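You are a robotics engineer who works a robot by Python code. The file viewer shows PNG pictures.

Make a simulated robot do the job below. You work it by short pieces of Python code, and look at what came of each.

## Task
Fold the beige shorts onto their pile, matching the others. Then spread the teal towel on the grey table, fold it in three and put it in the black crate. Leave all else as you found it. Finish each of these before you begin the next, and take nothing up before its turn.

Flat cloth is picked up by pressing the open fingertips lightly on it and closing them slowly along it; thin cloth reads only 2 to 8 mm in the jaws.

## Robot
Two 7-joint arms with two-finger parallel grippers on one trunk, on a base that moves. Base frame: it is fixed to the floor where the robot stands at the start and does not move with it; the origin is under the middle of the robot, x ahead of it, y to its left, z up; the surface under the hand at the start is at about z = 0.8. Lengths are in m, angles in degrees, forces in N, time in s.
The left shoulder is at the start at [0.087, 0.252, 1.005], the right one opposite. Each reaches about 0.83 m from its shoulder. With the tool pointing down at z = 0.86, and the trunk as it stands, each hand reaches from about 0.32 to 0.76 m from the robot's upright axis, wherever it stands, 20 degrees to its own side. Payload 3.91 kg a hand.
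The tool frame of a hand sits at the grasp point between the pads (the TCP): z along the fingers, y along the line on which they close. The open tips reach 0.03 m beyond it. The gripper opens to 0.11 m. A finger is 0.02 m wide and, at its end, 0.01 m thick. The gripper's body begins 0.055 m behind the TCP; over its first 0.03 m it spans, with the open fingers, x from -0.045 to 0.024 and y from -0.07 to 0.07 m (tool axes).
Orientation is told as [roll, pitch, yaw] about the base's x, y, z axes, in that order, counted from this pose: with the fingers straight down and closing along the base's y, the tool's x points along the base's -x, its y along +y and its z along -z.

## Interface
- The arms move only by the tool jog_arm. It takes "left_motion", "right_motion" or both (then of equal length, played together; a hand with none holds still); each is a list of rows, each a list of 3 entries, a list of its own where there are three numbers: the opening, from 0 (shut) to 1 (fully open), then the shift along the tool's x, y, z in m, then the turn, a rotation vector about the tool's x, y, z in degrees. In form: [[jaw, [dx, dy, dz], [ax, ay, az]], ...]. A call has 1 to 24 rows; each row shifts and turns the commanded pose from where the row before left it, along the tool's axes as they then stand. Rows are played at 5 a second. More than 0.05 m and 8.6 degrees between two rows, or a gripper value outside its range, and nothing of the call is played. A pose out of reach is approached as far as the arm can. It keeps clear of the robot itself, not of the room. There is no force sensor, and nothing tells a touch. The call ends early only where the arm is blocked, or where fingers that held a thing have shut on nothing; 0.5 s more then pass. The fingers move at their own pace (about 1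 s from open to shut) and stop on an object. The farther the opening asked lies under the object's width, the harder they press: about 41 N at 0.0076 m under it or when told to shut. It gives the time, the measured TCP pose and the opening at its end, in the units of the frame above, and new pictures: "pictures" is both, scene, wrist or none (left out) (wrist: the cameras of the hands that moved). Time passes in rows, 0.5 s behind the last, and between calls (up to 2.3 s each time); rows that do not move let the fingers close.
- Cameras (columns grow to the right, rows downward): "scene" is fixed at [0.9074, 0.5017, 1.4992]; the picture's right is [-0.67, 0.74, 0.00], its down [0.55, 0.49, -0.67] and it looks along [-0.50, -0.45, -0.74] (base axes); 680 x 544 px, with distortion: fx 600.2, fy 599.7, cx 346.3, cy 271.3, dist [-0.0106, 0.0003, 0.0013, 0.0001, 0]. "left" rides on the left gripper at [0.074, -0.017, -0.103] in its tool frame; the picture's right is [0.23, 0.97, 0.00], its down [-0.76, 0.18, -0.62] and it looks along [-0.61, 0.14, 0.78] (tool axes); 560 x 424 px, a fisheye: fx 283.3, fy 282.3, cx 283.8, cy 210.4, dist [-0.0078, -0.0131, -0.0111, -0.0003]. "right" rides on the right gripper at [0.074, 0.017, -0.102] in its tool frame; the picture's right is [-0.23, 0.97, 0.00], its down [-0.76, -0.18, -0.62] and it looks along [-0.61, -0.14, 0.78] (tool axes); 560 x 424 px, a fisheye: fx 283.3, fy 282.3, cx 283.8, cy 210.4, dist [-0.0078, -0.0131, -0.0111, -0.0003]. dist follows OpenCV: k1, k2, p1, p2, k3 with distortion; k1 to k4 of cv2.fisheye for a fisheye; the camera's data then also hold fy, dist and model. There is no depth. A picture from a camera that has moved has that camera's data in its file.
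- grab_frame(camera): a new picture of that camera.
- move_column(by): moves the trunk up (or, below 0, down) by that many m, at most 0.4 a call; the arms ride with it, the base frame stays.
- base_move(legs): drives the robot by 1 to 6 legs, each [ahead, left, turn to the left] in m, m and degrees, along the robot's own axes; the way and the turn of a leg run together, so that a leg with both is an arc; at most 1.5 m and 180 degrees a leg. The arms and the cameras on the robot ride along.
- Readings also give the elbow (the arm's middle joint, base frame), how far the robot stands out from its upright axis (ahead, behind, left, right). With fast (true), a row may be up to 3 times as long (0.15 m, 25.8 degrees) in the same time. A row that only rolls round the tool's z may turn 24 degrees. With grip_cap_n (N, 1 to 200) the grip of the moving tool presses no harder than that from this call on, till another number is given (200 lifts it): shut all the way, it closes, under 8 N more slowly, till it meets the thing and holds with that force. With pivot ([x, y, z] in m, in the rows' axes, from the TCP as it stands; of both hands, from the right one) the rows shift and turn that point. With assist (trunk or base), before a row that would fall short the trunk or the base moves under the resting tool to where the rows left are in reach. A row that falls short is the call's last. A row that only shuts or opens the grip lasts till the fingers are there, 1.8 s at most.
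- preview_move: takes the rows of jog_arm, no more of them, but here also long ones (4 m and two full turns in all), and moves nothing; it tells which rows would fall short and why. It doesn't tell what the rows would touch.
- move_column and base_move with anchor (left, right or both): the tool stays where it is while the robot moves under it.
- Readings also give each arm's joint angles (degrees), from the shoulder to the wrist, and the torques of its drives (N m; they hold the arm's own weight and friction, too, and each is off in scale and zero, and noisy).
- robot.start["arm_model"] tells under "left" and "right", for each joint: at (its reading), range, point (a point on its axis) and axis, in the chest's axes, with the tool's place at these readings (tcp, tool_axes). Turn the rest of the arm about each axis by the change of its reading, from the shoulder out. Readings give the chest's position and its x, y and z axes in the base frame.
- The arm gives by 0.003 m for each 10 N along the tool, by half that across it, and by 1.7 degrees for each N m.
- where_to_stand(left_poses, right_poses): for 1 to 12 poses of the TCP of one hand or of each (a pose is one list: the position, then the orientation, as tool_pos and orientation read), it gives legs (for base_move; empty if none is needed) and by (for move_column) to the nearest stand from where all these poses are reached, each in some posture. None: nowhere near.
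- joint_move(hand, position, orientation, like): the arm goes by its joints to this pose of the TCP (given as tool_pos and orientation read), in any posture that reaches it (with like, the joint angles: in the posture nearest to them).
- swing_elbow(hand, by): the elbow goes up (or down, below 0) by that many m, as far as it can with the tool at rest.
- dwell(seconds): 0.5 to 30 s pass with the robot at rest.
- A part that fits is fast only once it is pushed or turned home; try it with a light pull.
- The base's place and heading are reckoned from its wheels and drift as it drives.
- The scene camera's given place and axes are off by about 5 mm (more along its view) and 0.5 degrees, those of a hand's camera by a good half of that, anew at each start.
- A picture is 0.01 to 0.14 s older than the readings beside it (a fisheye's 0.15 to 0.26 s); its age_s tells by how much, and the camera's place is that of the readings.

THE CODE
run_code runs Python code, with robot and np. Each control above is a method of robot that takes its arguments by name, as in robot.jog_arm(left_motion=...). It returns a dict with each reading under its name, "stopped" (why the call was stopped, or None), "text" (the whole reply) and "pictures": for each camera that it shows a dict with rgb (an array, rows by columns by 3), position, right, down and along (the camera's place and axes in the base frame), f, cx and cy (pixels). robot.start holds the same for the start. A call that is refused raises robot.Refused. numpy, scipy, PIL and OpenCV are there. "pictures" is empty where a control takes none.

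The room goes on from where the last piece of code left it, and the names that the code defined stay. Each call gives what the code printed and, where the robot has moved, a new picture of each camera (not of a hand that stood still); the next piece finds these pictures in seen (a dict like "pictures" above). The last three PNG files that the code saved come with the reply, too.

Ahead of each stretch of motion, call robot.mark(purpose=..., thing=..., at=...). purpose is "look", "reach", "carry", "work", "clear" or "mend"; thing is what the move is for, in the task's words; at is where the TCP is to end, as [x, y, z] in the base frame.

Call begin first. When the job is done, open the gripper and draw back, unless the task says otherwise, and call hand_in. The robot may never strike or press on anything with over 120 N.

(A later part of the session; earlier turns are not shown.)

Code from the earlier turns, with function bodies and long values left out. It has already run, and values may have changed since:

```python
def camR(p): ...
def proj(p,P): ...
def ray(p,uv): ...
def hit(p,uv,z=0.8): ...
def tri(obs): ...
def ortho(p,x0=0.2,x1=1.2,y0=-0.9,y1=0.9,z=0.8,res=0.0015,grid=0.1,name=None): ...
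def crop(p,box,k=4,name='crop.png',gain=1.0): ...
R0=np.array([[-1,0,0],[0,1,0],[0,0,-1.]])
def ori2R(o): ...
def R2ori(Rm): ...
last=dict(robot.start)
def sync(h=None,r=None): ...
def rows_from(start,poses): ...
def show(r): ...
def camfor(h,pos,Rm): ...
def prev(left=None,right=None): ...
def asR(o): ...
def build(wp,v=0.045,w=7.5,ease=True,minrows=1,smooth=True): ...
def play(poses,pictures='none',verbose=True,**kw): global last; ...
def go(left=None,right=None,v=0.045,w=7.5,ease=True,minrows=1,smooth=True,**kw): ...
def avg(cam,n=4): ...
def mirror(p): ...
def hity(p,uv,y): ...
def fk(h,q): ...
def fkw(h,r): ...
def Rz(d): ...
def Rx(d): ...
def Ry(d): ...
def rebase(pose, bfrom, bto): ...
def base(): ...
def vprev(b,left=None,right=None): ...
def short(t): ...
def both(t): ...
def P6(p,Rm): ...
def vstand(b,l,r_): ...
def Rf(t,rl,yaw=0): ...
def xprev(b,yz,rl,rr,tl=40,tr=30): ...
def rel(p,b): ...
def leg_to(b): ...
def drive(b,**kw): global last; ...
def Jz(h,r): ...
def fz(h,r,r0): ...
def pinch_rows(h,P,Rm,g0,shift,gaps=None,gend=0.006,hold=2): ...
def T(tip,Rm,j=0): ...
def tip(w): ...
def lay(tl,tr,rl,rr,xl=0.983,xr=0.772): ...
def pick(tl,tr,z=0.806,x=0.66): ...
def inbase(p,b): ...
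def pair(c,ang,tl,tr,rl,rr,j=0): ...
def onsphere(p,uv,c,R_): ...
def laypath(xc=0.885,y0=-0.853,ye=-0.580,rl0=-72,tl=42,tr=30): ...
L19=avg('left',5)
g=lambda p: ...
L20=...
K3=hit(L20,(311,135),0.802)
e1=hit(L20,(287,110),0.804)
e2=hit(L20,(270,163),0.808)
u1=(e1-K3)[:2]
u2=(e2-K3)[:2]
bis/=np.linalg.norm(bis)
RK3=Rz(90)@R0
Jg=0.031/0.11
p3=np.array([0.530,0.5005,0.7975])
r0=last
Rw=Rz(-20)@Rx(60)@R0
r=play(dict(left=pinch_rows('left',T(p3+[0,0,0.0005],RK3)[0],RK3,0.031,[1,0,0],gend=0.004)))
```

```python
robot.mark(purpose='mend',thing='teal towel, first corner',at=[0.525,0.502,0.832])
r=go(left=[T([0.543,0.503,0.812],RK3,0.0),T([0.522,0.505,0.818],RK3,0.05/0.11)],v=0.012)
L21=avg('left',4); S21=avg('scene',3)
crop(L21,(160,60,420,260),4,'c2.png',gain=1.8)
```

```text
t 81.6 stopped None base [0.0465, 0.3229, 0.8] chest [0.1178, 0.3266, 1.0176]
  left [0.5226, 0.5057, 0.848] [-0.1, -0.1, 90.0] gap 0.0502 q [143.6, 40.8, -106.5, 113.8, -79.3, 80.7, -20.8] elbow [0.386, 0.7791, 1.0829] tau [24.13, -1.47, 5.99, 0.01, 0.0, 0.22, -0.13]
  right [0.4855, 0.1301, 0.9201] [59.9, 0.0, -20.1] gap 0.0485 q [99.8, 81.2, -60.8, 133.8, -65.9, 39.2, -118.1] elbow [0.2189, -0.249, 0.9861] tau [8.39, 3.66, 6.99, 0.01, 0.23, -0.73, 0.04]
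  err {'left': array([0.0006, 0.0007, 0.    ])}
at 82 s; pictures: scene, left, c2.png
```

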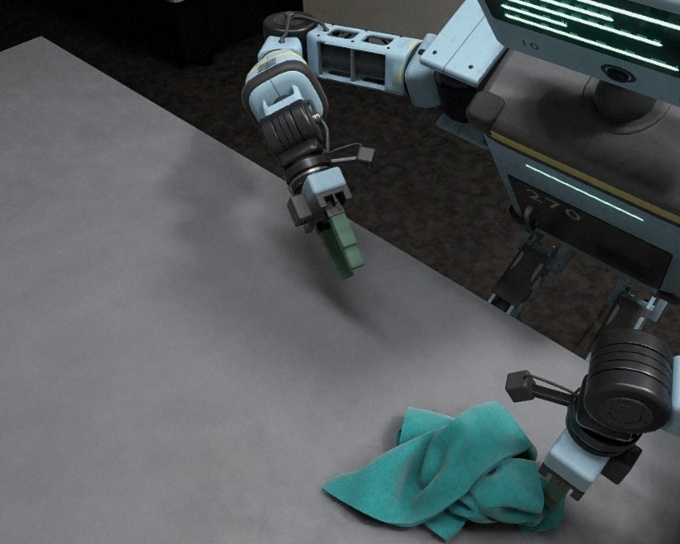

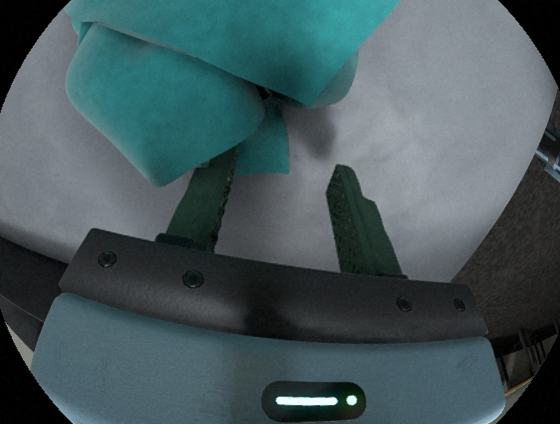

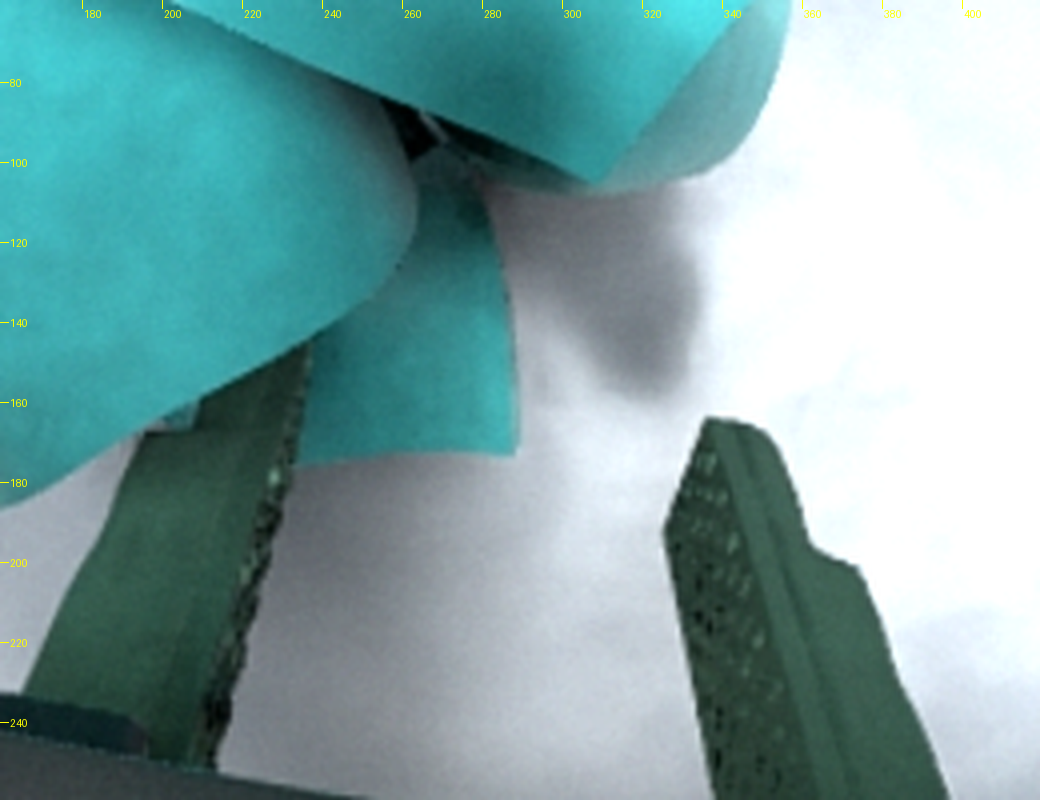

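```python
for uv in [(288.5,173),(280,106),(233,176),(205,165)]: print(uv,hit(L21,uv,0.802).round(4))
crop(S21,(480,440,600,544),9,'c1.png',gain=1.6)
for uv in [(564,510),(560,527),(533,531)]: print('S',uv,hit(S21,uv,0.803).round(4))
ortho(S21,0.45,0.7,0.4,0.6,z=0.803,res=0.0003,grid=0.02,name='o1.png');
ortho(L21,0.45,0.7,0.4,0.6,z=0.802,res=0.0003,grid=0.02,name='o2.png');
```

```text
(288.5, 173) [0.5169 0.5193 0.802 ]
(280, 106) [0.5315 0.4787 0.802 ]
(233, 176) [0.55  0.529 0.802]
(205, 165) [0.5684 0.5247 0.802 ]
S (564, 510) [0.5456 0.5146 0.803 ]
S (560, 527) [0.5659 0.5205 0.803 ]
S (533, 531) [0.5902 0.4999 0.803 ]
at 82 s; pictures: c1.png, o1.png, o2.png
```

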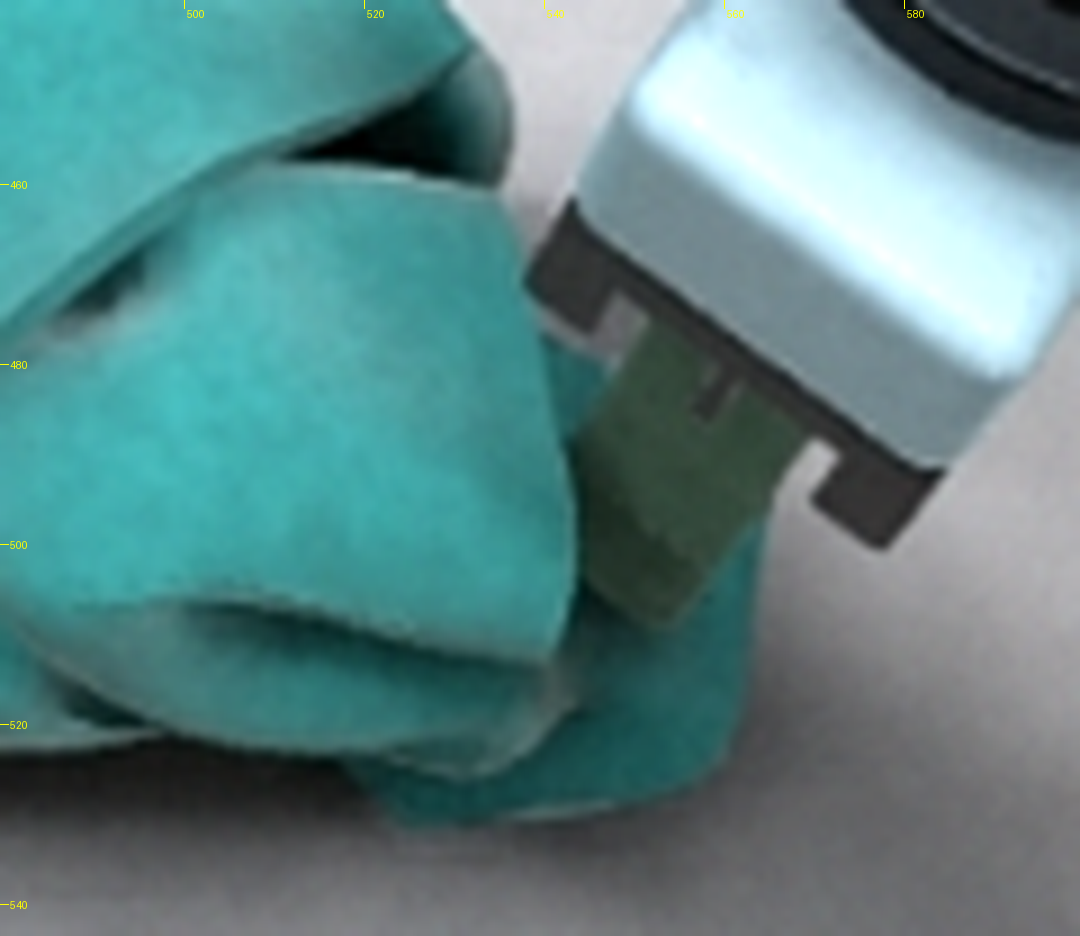

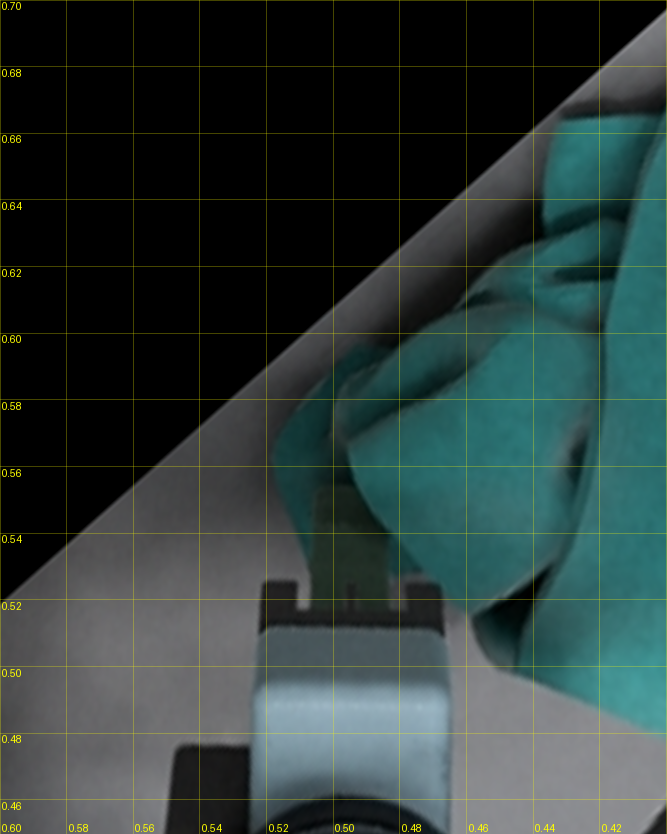

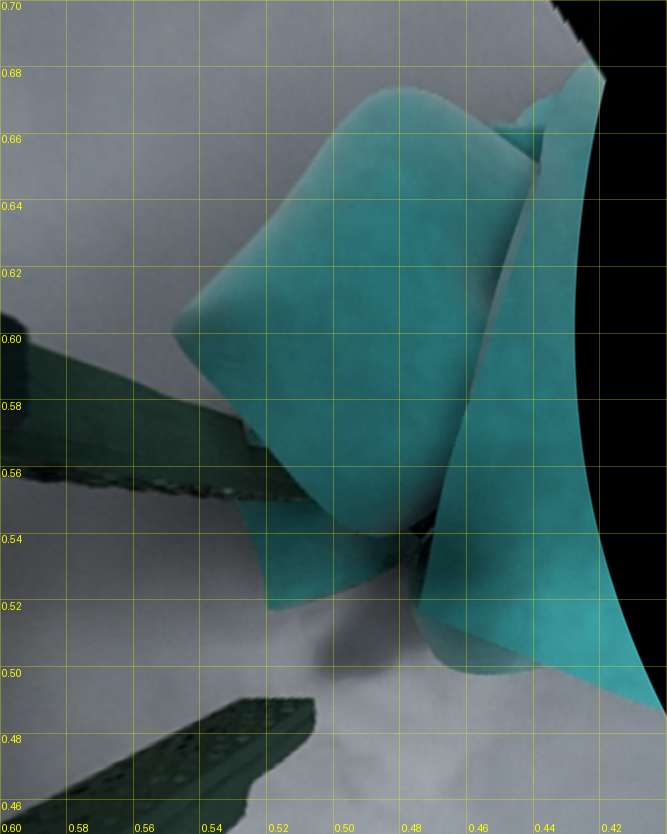

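```python
RK3=Rz(94)@Rx(0)@R0; RK3=Ry(-2.5)@RK3
u=Rz(4)@[1,0,0]; Jg=0.043/0.11
p3=np.array([0.5505,0.5085,0.7975])
print('finger tips z', [(p3+s*0.026*RK3[:,1]).round(4) for s in (1,-1)])
r0=last
r=go(left=[T(p3+[0,0,0.016],RK3,Jg),T(p3,RK3,Jg)],v=0.012)
print('F',fz('left',r,r0))
L22=avg('left',3); S22=avg('scene',3)
crop(L22,(160,60,420,260),4,'c2.png',gain=1.8);crop(S22,(480,440,600,544),7,'c1.png',gain=1.6)
```

```text
finger tips z [array([0.5246, 0.5067, 0.7964]), array([0.5764, 0.5103, 0.7986])]
t 83.1 stopped None base [0.0465, 0.3229, 0.8] chest [0.1174, 0.3265, 1.0175]
  left [0.5495, 0.5088, 0.8303] [-2.9, 0.3, 93.9] gap 0.0425 q [141.9, 39.8, -108.3, 110.1, -83.2, 77.5, -19.1] elbow [0.3921, 0.7741, 1.075] tau [20.43, -1.61, 4.36, -0.35, -0.16, 0.02, -0.08]
  right [0.4851, 0.1301, 0.9203] [59.9, -0.1, -20.1] gap 0.0485 q [99.8, 81.2, -60.8, 133.8, -65.9, 39.2, -118.1] elbow [0.2189, -0.249, 0.9861] tau [7.61, 3.59, 7.01, -0.15, 0.27, -0.75, 0.04]
  err {'left': array([0.0003, 0.0003, 0.0028])}
F 7.159249590271807
at 83 s; pictures: scene, left, c2.png, c1.png
```

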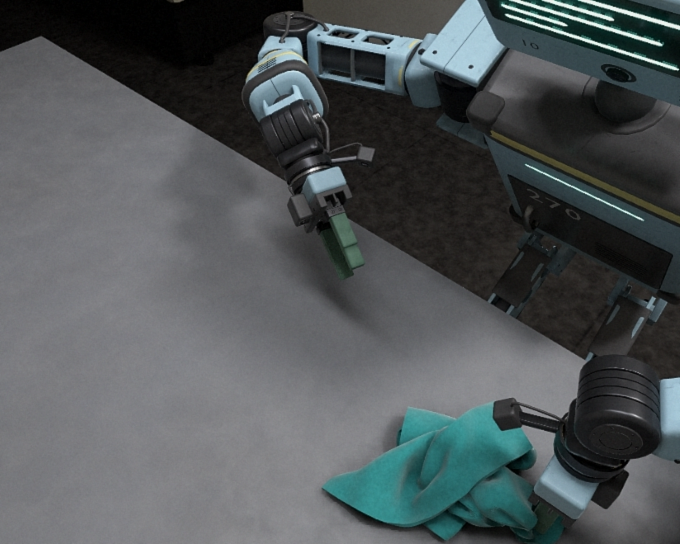

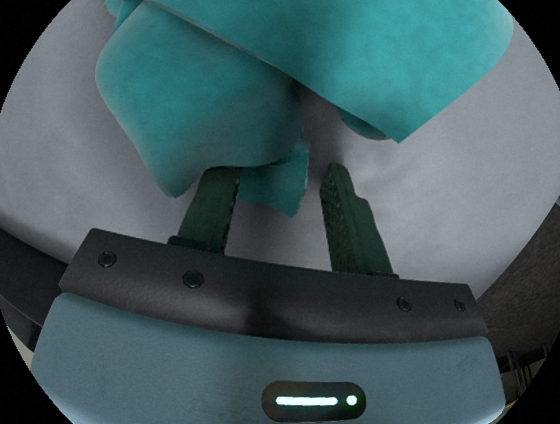

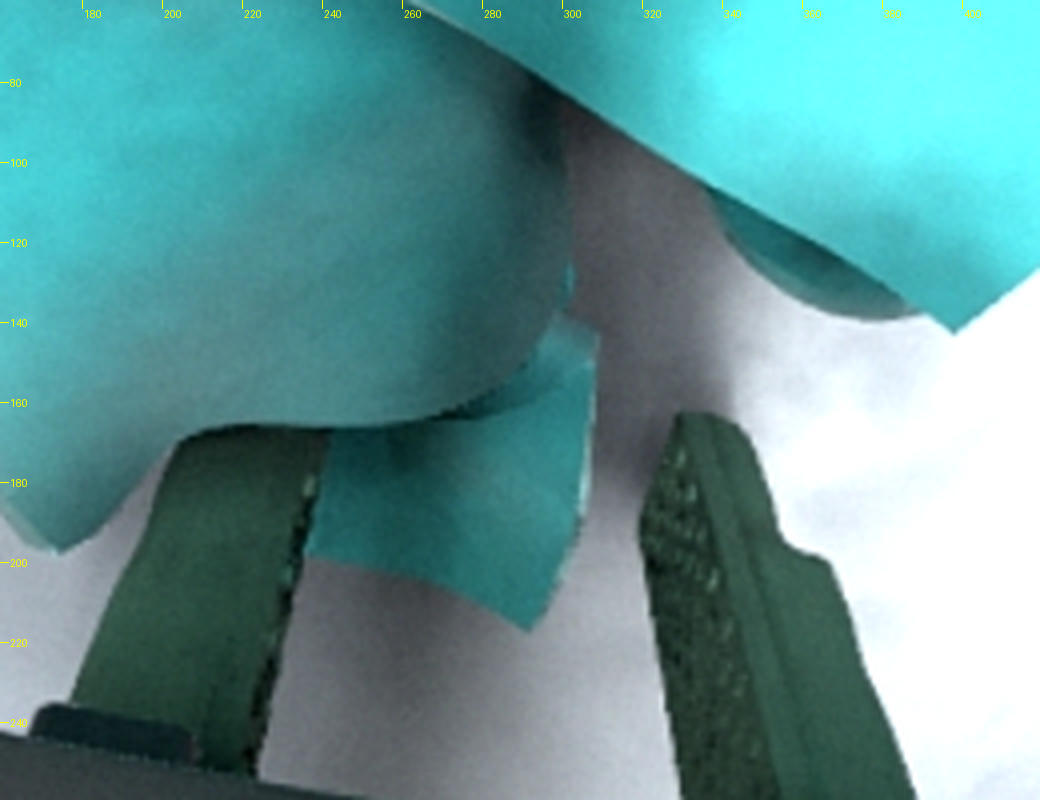

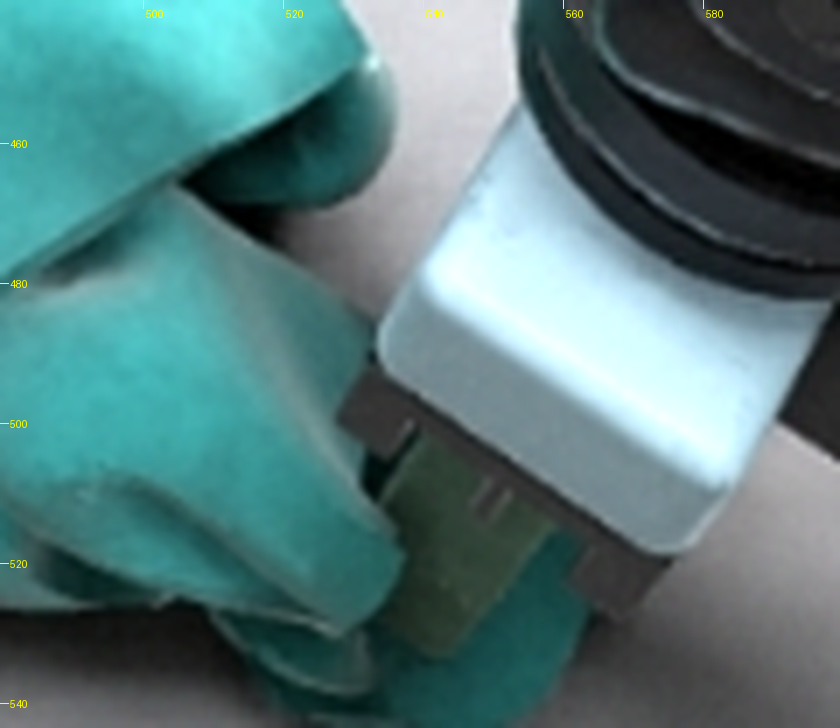

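```python
r=play(dict(left=pinch_rows('left',T(p3-[0,0,0.0005],RK3)[0],RK3,0.043,u,gaps=[0.038,0.033,0.028,0.023,0.018,0.013],gend=0.006)))
L23=avg('left',3); S23=avg('scene',3)
crop(L23,(160,60,420,260),4,'c2.png',gain=1.8)
```

```text
t 84.9 stopped None base [0.0465, 0.3229, 0.8] chest [0.1171, 0.3263, 1.0177]
  left [0.5673, 0.5099, 0.8305] [-2.6, 0.1, 94.2] gap 0.0046 q [141.1, 38.4, -107.8, 105.6, -82.6, 78.2, -21.9] elbow [0.3979, 0.767, 1.0719] tau [20.61, -1.07, 4.88, -0.39, -0.39, 0.06, -0.12]
  right [0.4847, 0.13, 0.9204] [59.9, -0.1, -20.1] gap 0.0485 q [99.9, 81.2, -60.8, 133.8, -65.9, 39.2, -118.1] elbow [0.2189, -0.249, 0.9861] tau [8.47, 3.75, 7.25, -0.13, 0.28, -0.76, 0.01]
  err {'left': array([-0.0003,  0.0001,  0.0035])}
at 85 s; pictures: scene, left, c2.png
```

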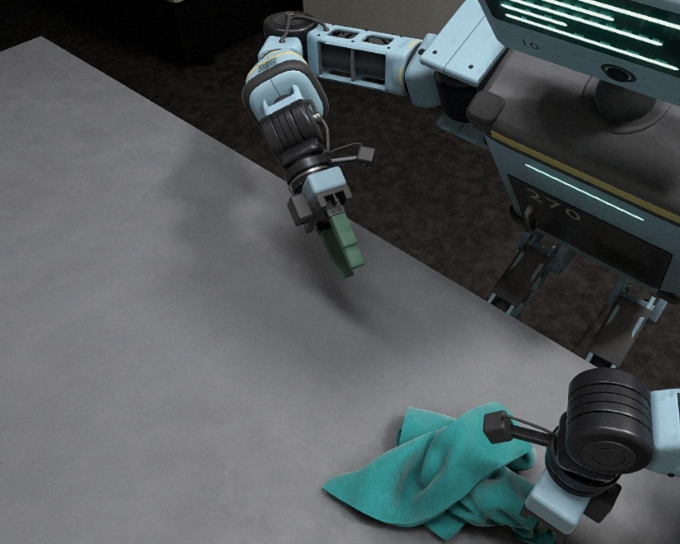

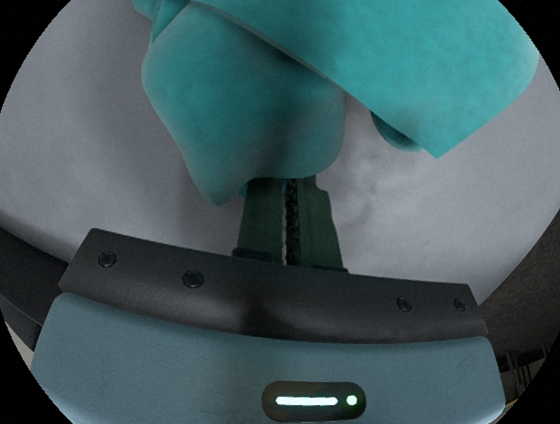

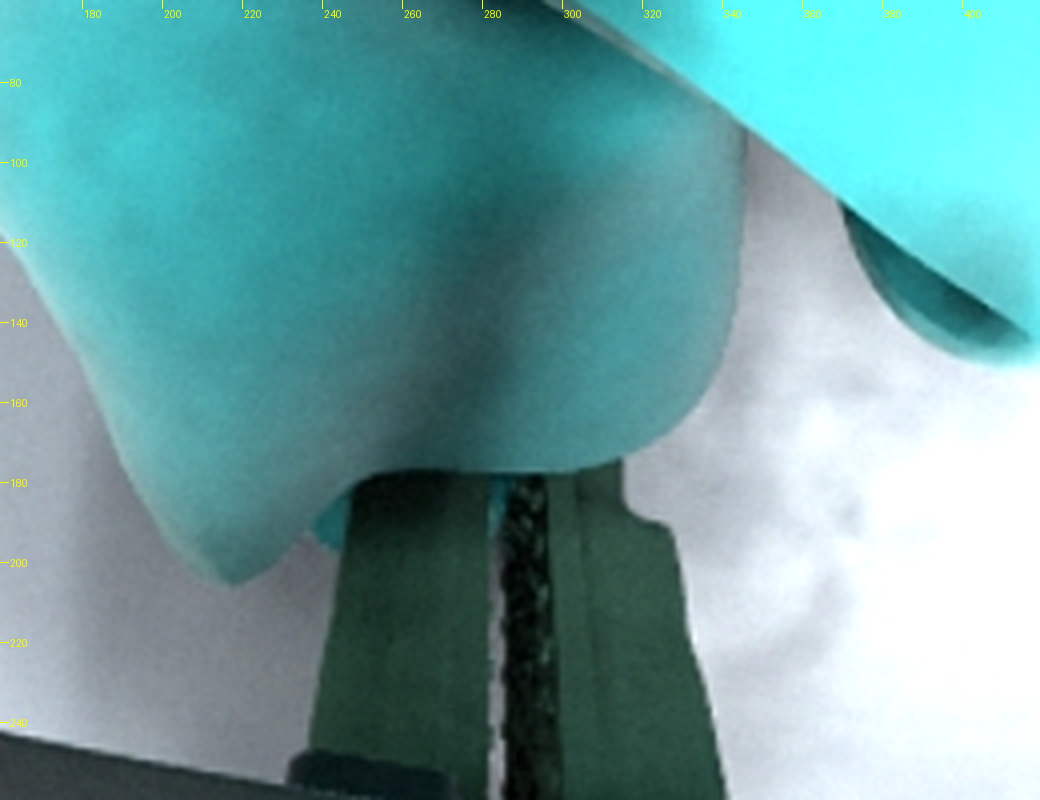

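```python
robot.mark(purpose='work',thing='teal towel, lift by a corner to open it',at=[0.56,0.52,1.08])
RH=lambda rl,yaw=90: Rx(rl)@Rz(yaw)@R0
r=go(left=[T([0.567,0.525,0.85],RH(-8)),T([0.56,0.52,0.95],RH(-25)),T([0.555,0.48,1.06],RH(-45))],v=0.03)
S24=avg('scene',3); R24=avg('right',3)
crop(S24,(300,250,680,544),3,'c1.png',gain=1.3); crop(R24,(270,0,500,180),5,'c2.png',gain=1.5)
```

```text
t 87.4 stopped None base [0.0465, 0.3229, 0.8] chest [0.1178, 0.3267, 1.0173]
  left [0.5556, 0.5019, 1.0812] [-0.2, 44.8, 89.8] gap 0.0043 q [148.2, 51.0, -85.2, 94.7, -43.1, 76.9, -41.4] elbow [0.3391, 0.8222, 1.098] tau [23.03, -2.23, 6.04, -0.89, 0.43, -0.22, -0.21]
  right [0.4853, 0.1301, 0.9202] [59.9, 0.0, -20.1] gap 0.0485 q [102.3, 81.4, -63.3, 133.8, -65.5, 38.9, -118.3] elbow [0.219, -0.2489, 0.9881] tau [8.71, 3.33, 7.04, 0.13, 0.27, -0.72, 0.01]
  err {'left': array([ 0.0006,  0.0007, -0.    ])}
at 88 s; pictures: scene, left, c1.png, c2.png
```

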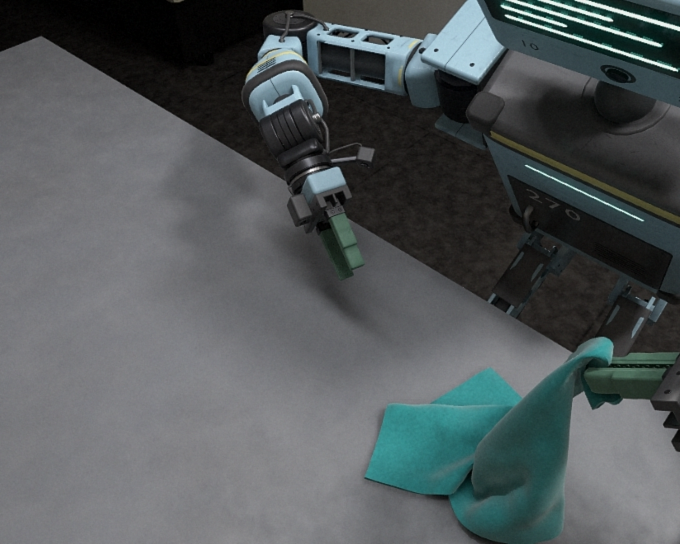

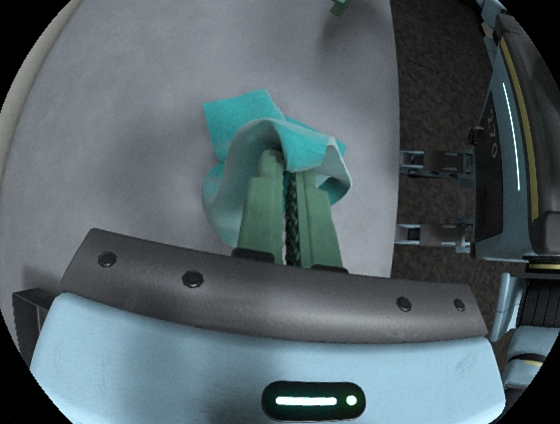

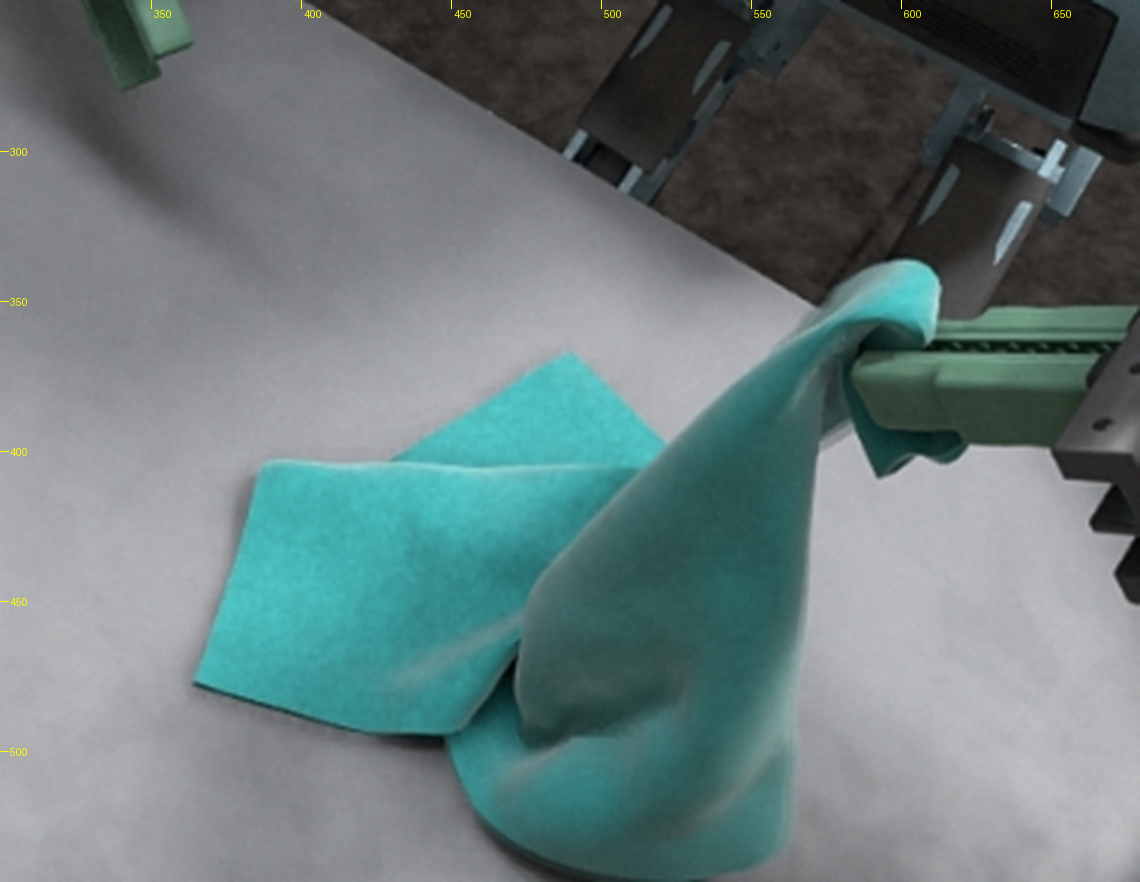

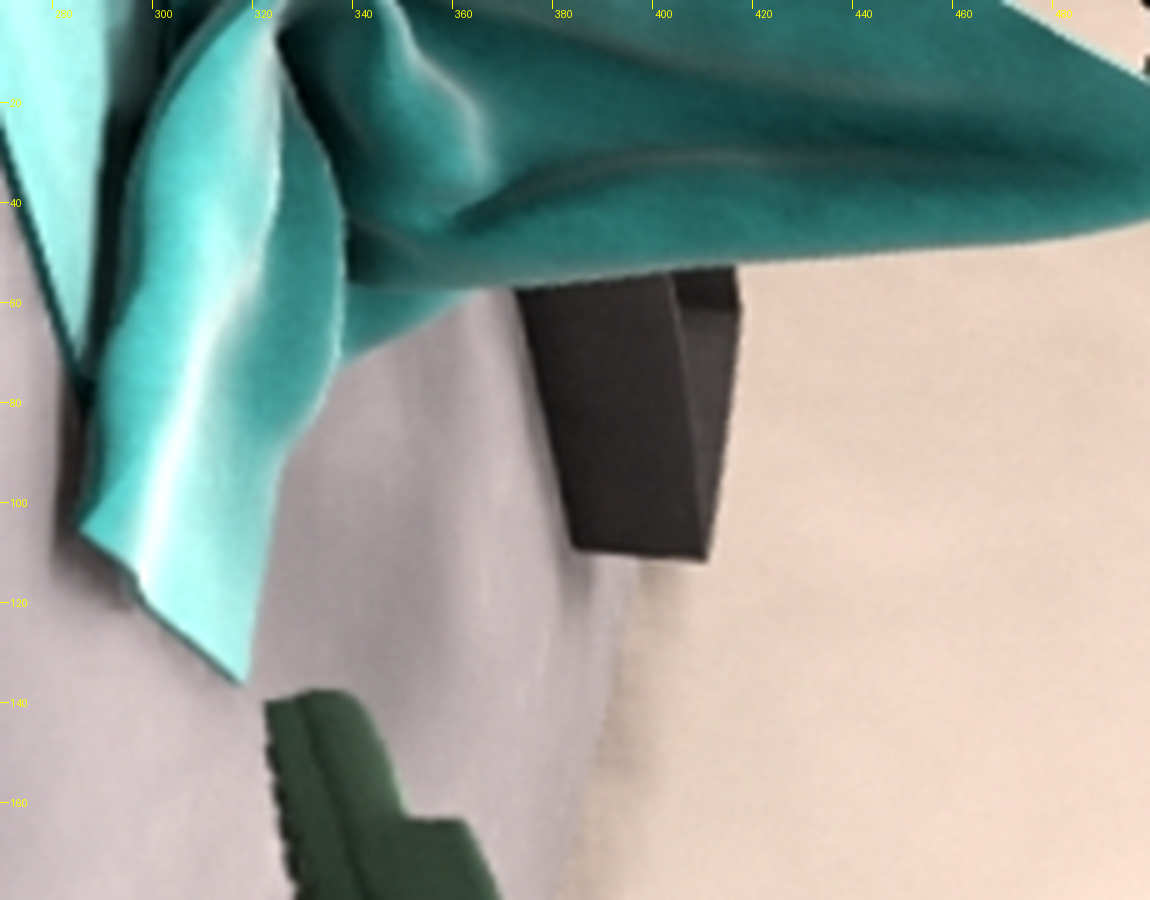

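```python
L24=avg('left',4)
ortho(S24,0.35,0.8,0.15,0.6,z=0.805,res=0.0006,grid=0.05,name='o1.png');
ortho(L24,0.35,0.8,0.15,0.6,z=0.805,res=0.0006,grid=0.05,name='o2.png');
crop(R24,(220,0,380,150),6,'c2.png',gain=1.3)
print('M1',tri([(S24,(364.5,477)),(R24,(318.5,136)),(L24,(203,104))]))
print('F',tri([(S24,(387,404)),(R24,(285,105)),(L24,(267,89))]))
print('M2',tri([(S24,(490,367)),(L24,(347,149))]))
```

```text
M1 (array([0.66716636, 0.32801163, 0.80683638]), [8.5, 4.3, 3.0])
F (array([0.57358777, 0.2859496 , 0.81047587]), [7.5, 7.2, 1.7])
M2 (array([0.41710451, 0.34038784, 0.76920067]), [3.1, 2.4])
at 89 s; pictures: o1.png, o2.png, c2.png
```

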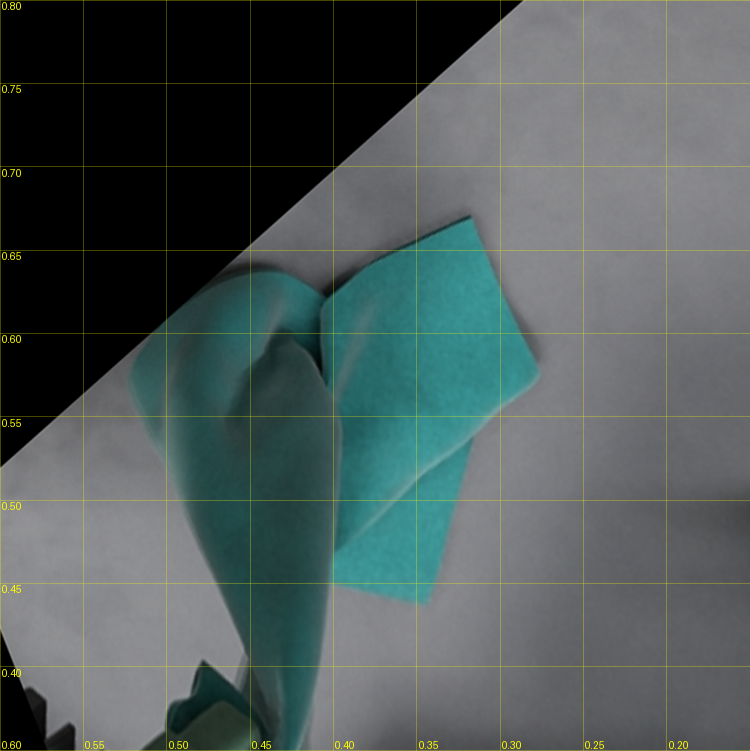

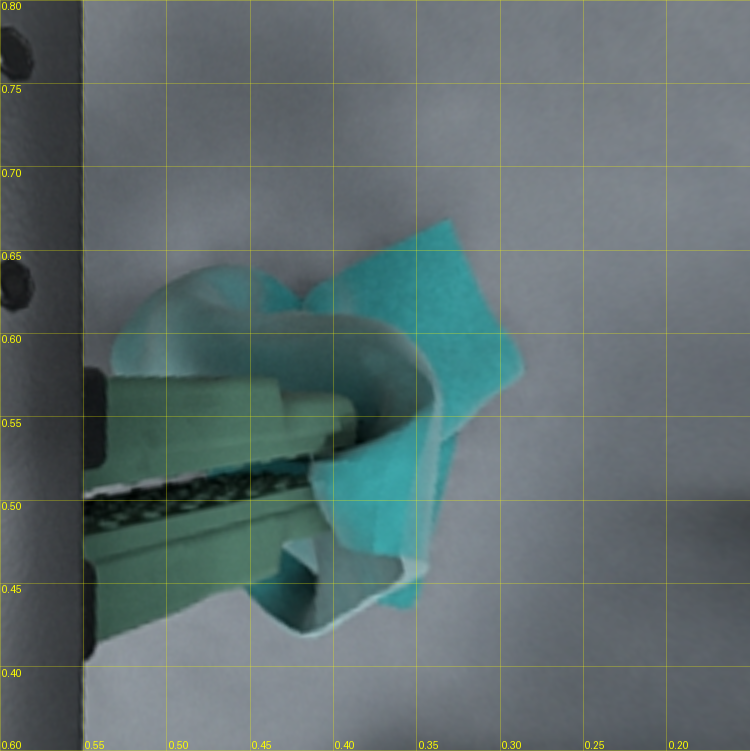

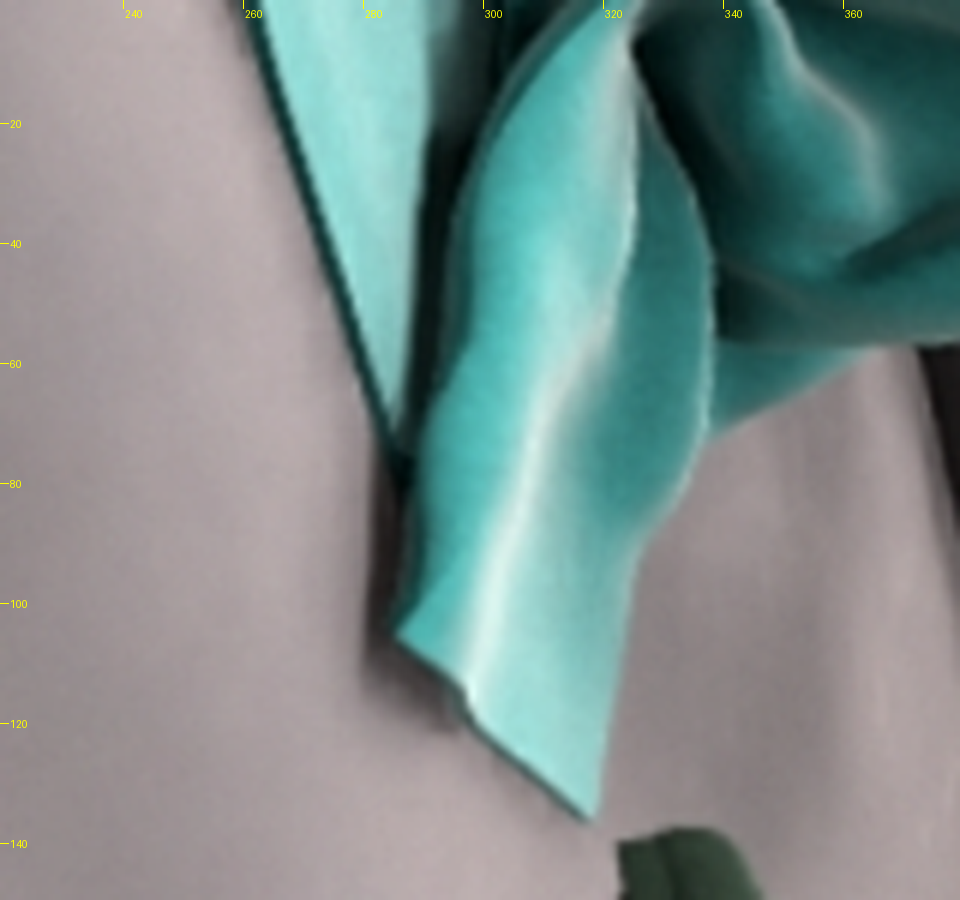

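```python
M1=np.array([0.668,0.330,0.8]); a1=Rz(25.5)@[-1,0,0]; n1=Rz(25.5)@[0,1,0]
RM1=Rz(-64.5)@R0; Jg=0.040/0.11
q1=M1+a1*0.027+n1*0.015
lw=[T([0.62,0.53,0.96],RH(-35)),T([0.70,0.565,0.86],RH(-25))]
rw=[T([0.56,0.22,0.90],Rz(-45)@Rx(28)@R0,.42),T(q1+[0,0,0.05],RM1,Jg)]
t=prev(lw,rw); print(t)
if 'every row' in t:
    robot.mark(purpose='reach',thing='teal towel, the two corners of a short edge',at=list(T(q1,RM1)[0]))
    r=go(left=lw,right=rw,v=0.035)
    R25=avg('right',3); S25=avg('scene',2)
    ortho(R25,0.5,0.8,0.15,0.45,z=0.805,res=0.0004,grid=0.02,name='o1.png');
```

```text
every row is in reach
t 91.4 stopped None base [0.0465, 0.3229, 0.8] chest [0.118, 0.3263, 1.0157]
  left [0.6998, 0.5783, 0.8865] [-0.2, 25.1, 89.8] gap 0.0043 q [134.1, 37.1, -96.3, 62.9, -60.5, 81.7, -66.7] elbow [0.408, 0.7601, 1.0431] tau [31.22, -0.28, 5.74, 0.32, 0.2, 0.01, -0.09]
  right [0.6363, 0.3324, 0.88] [-0.1, 0.0, -64.7] gap 0.0406 q [128.8, 6.0, -83.0, 67.9, -89.7, 98.1, -52.2] elbow [0.472, 0.0752, 1.027] tau [19.57, -0.46, 7.01, 0.22, -0.14, -0.12, 0.05]
  err {'left': array([-0.0002,  0.0006, -0.0007]), 'right': array([-0.0009,  0.0005, -0.    ])}
at 91 s; pictures: scene, right, left, o1.png
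```

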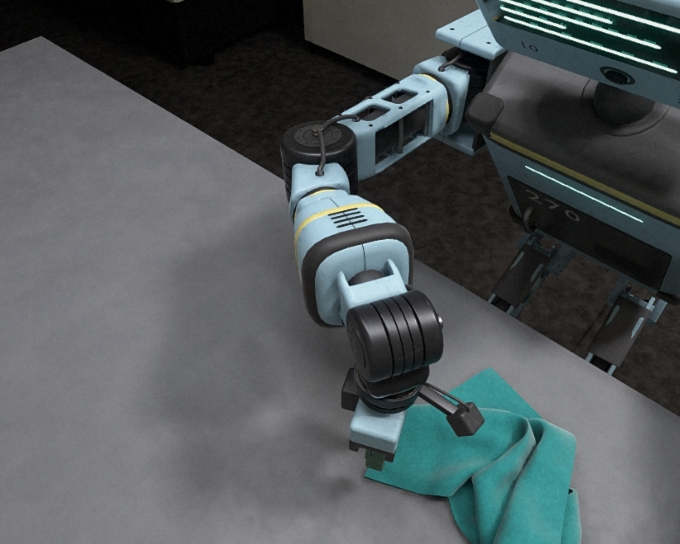

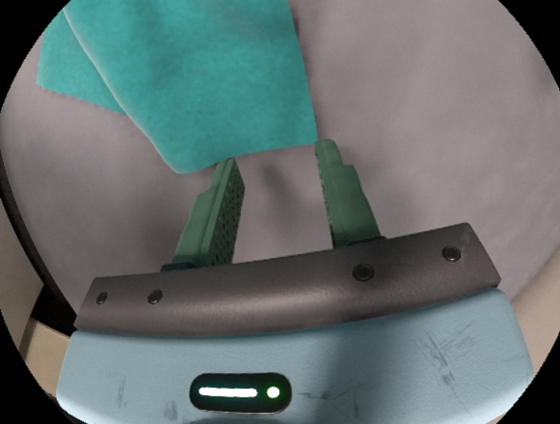

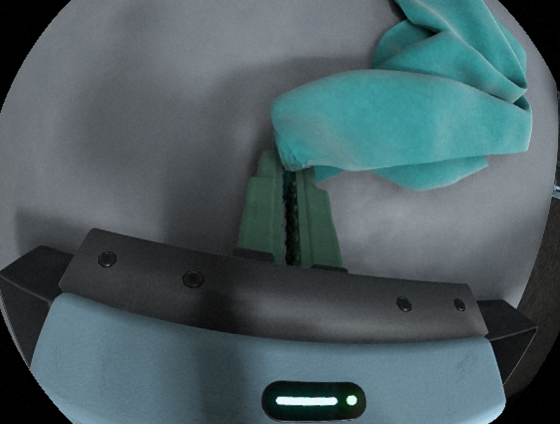

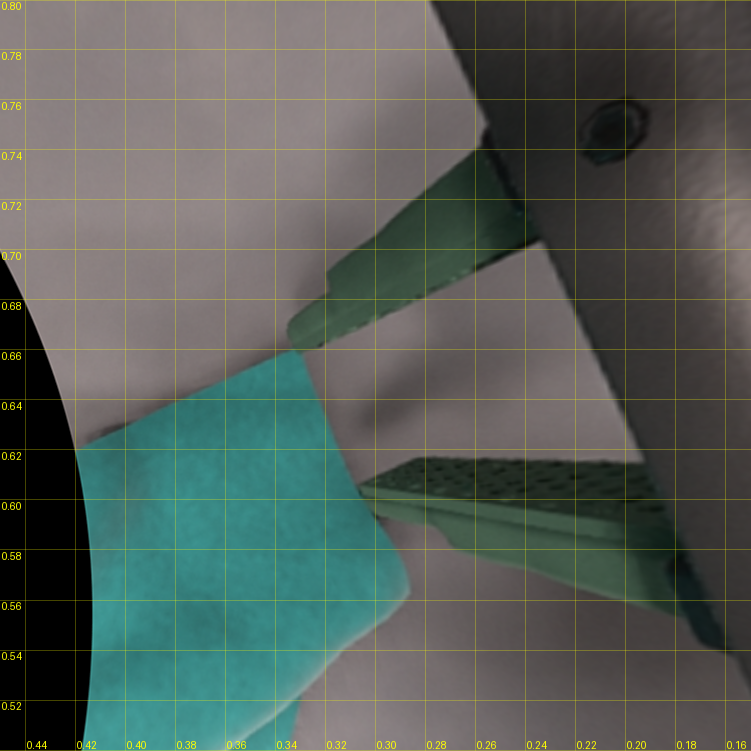

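```python
def tippx(h,p,g):
    P,Rm=np.array(last[h+'_tool_pos']),ori2R(last[h+'_orientation'])
    return proj(p,[P+Rm@[0.01,s*g/2,0.03] for s in (-1,1)]).round(1)
print(tippx('right',R25,0.0406))
M1=hit(R25,(318,142),0.805); print(M1)
M1[2]=0.8; a1=Rz(23.5)@[-1,0,0]; n1=Rz(23.5)@[0,1,0]; RM1=Rz(-66.5)@R0
q1=M1+a1*0.028+n1*0.015; q1[2]=0.8015
r0=last
go(left=[T([0.70,0.567,0.858],RH(-25),.36)],right=[T(q1+[0,0,0.03],RM1,Jg)],minrows=2,verbose=False)
r=go(left=[T([0.69,0.60,0.92],RH(-22),.36),T([0.56,0.56,0.95],RH(-10,85),Jg)],right=[T(q1+[0,0,0.012],RM1,Jg),T(q1,RM1,Jg)],v=0.035)
print('F',fz('right',r,r0))
R26=avg('right',3); crop(R26,(160,60,420,260),4,'c2.png',gain=1.5)
```

```text
[[240.8 157.8]
 [316.7 141.8]]
[0.66116622 0.33124434 0.805     ]
t 95.2 stopped None base [0.0465, 0.3229, 0.8] chest [0.1173, 0.3265, 1.0168]
  left [0.5608, 0.5652, 0.9796] [-1.2, 10.1, 84.8] gap 0.0393 q [152.2, 48.5, -98.5, 99.3, -64.3, 90.7, -44.5] elbow [0.3451, 0.8121, 1.11] tau [22.74, -3.73, 6.51, -1.03, 0.02, 0.04, -0.2]
  right [0.629, 0.3347, 0.8369] [0.3, 0.1, -66.6] gap 0.0404 q [124.7, 7.1, -84.9, 71.4, -92.4, 94.2, -48.3] elbow [0.473, 0.0689, 1.004] tau [14.38, -1.57, 4.04, 0.09, -0.02, -0.17, 0.0]
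  err {'left': array([ 0.0008, -0.    ,  0.0001]), 'right': array([-0.0005,  0.0009,  0.0054])}
F 10.203546790980113
at 95 s; pictures: scene, right, left, c2.png
```

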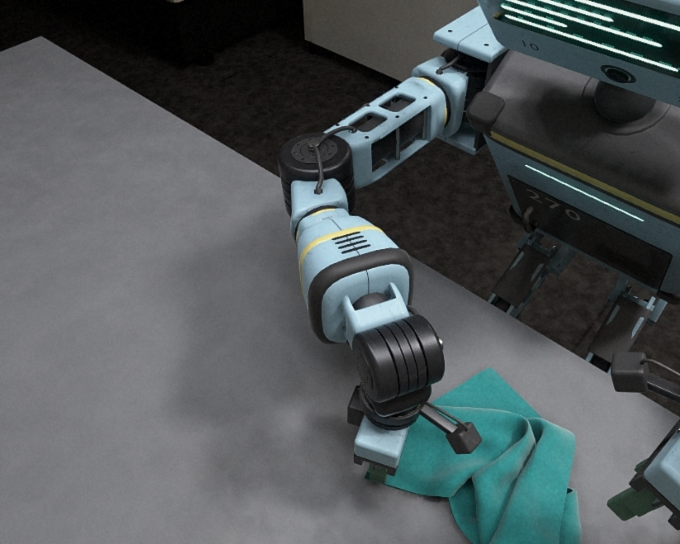

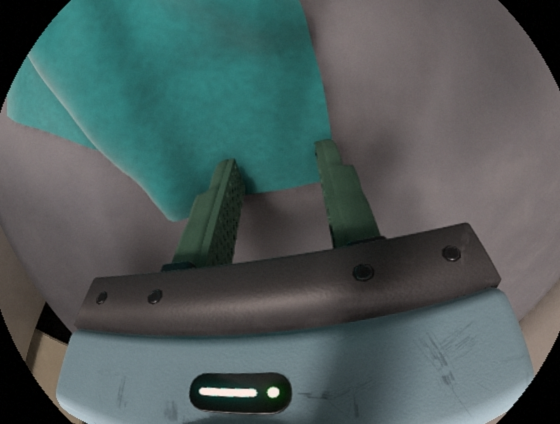

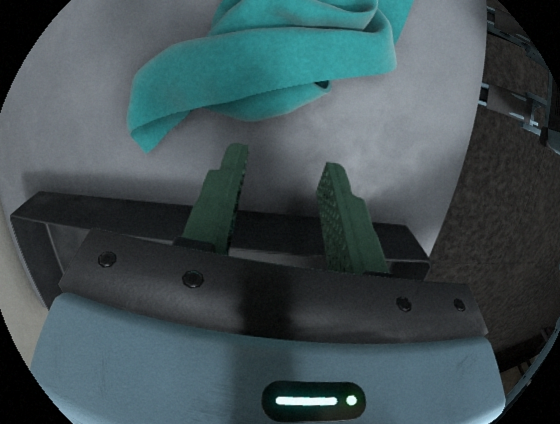

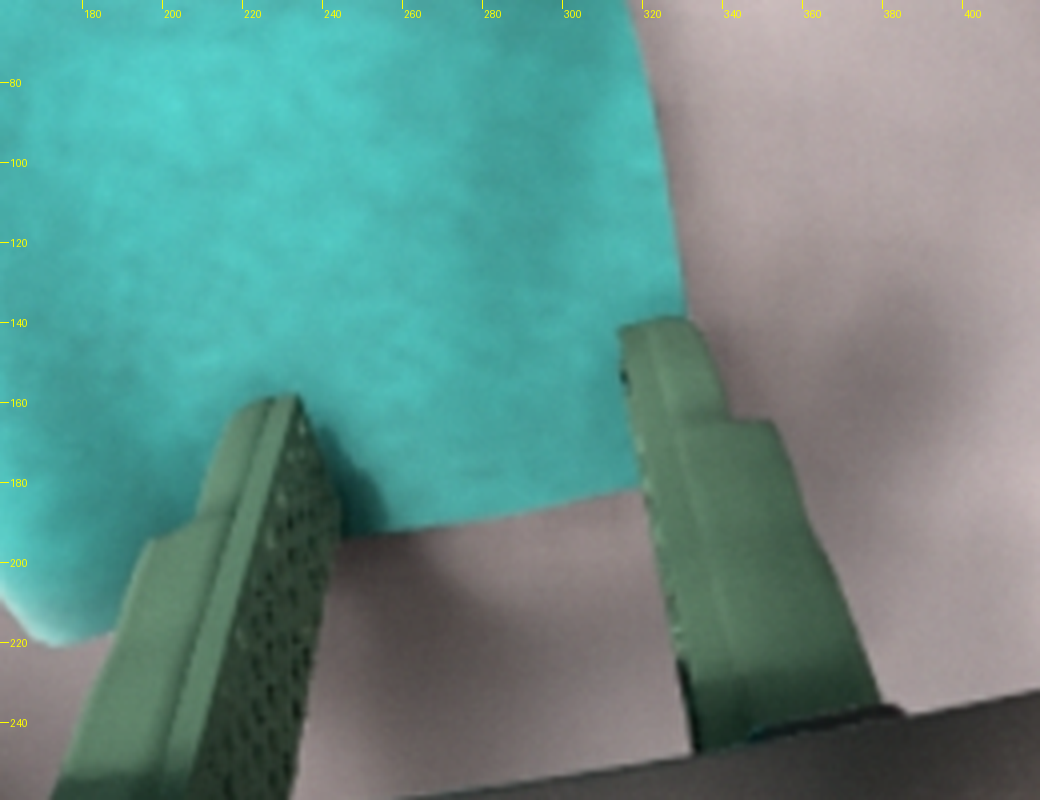

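```python
robot.mark(purpose='work',thing='teal towel, pinch the far corner',at=list(T(q1+a1*0.017,RM1)[0]))
r=play(dict(right=pinch_rows('right',T(q1+[0,0,0.001],RM1)[0],RM1,0.040,a1,gaps=[0.036,0.032,0.028,0.023,0.018,0.013],gend=0.005)))
```

```text
t 97.3 stopped None base [0.0465, 0.3229, 0.8] chest [0.1176, 0.3266, 1.0168]
  left [0.5611, 0.5653, 0.9795] [-1.2, 10.1, 84.8] gap 0.0393 q [152.2, 48.5, -98.5, 99.4, -64.3, 90.7, -44.5] elbow [0.345, 0.8119, 1.111] tau [23.44, -3.01, 6.43, -1.0, 0.01, 0.07, -0.14]
  right [0.6139, 0.3281, 0.8368] [0.1, -0.1, -66.5] gap 0.0042 q [124.6, 9.5, -84.8, 76.9, -92.2, 94.7, -45.3] elbow [0.4721, 0.055, 1.0032] tau [14.8, -2.05, 4.27, 0.49, 0.41, 0.23, -0.09]
  err {'right': array([0.0004, 0.0012, 0.0043])}
at 97 s; pictures: scene, right
```

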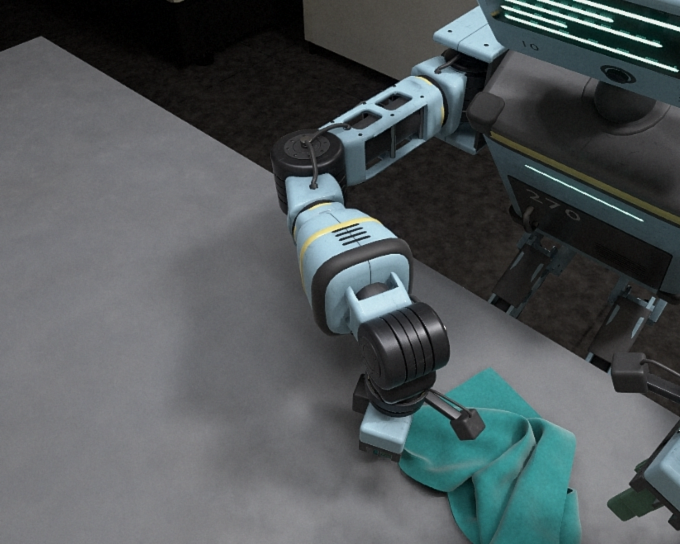

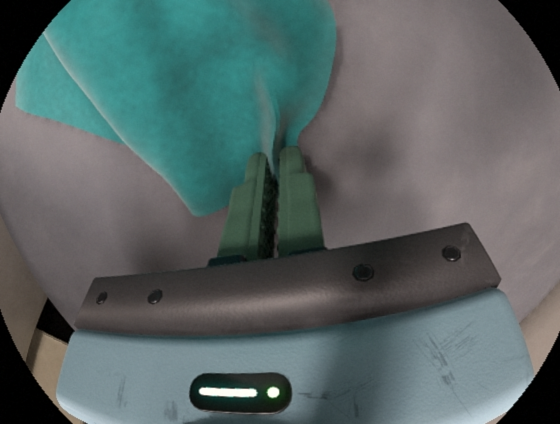

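```python
M2=np.array([0.436,0.353,0.8]); a2=Rz(-14.5)@[1,0,0]; n2=Rz(-14.5)@[0,1,0]; RM2=Rz(75.5)@R0
q2=M2+a2*0.028+n2*0.015
lw=[T([0.49,0.44,0.90],RH(-4,79),Jg),T(q2+[0,0,0.045],RM2,Jg)]
rw=[T([0.625,0.30,0.84],Rz(-85)@R0),T([0.642,0.262,0.85],Rz(-105)@R0)]
t=prev(lw+[T(q2+a2*0.018,RM2,Jg)],rw+[rw[-1]]); print(t)
if 'every row' in t:
    robot.mark(purpose='reach',thing='teal towel, near corner',at=list(T(q2,RM2)[0]))
    r=go(left=lw,right=rw,v=0.035,w=6)
    L27=avg('left',3); S27=avg('scene',2)
    ortho(L27,0.38,0.68,0.2,0.5,z=0.801,res=0.0004,grid=0.02,name='o1.png');
```

```text
every row is in reach
t 99.9 stopped None base [0.0465, 0.3229, 0.8] chest [0.1179, 0.3266, 1.0176]
  left [0.4681, 0.3609, 0.8746] [0.0, 0.1, 75.4] gap 0.0393 q [146.8, 18.7, -102.0, 112.4, -72.8, 78.2, -15.8] elbow [0.433, 0.6631, 1.1181] tau [24.23, 2.22, 6.21, -1.27, -0.18, 0.18, -0.2]
  right [0.6417, 0.2621, 0.8798] [-0.1, -0.1, -104.8] gap 0.0039 q [127.7, 16.7, -82.3, 76.0, -89.8, 98.8, -14.8] elbow [0.466, 0.013, 1.023] tau [19.82, -0.96, 7.19, -0.39, -0.11, 0.05, 0.07]
  err {'left': array([ 0.0012,  0.0004, -0.0004]), 'right': array([-0.0003,  0.0001, -0.0002])}
at 100 s; pictures: scene, right, left, o1.png
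```

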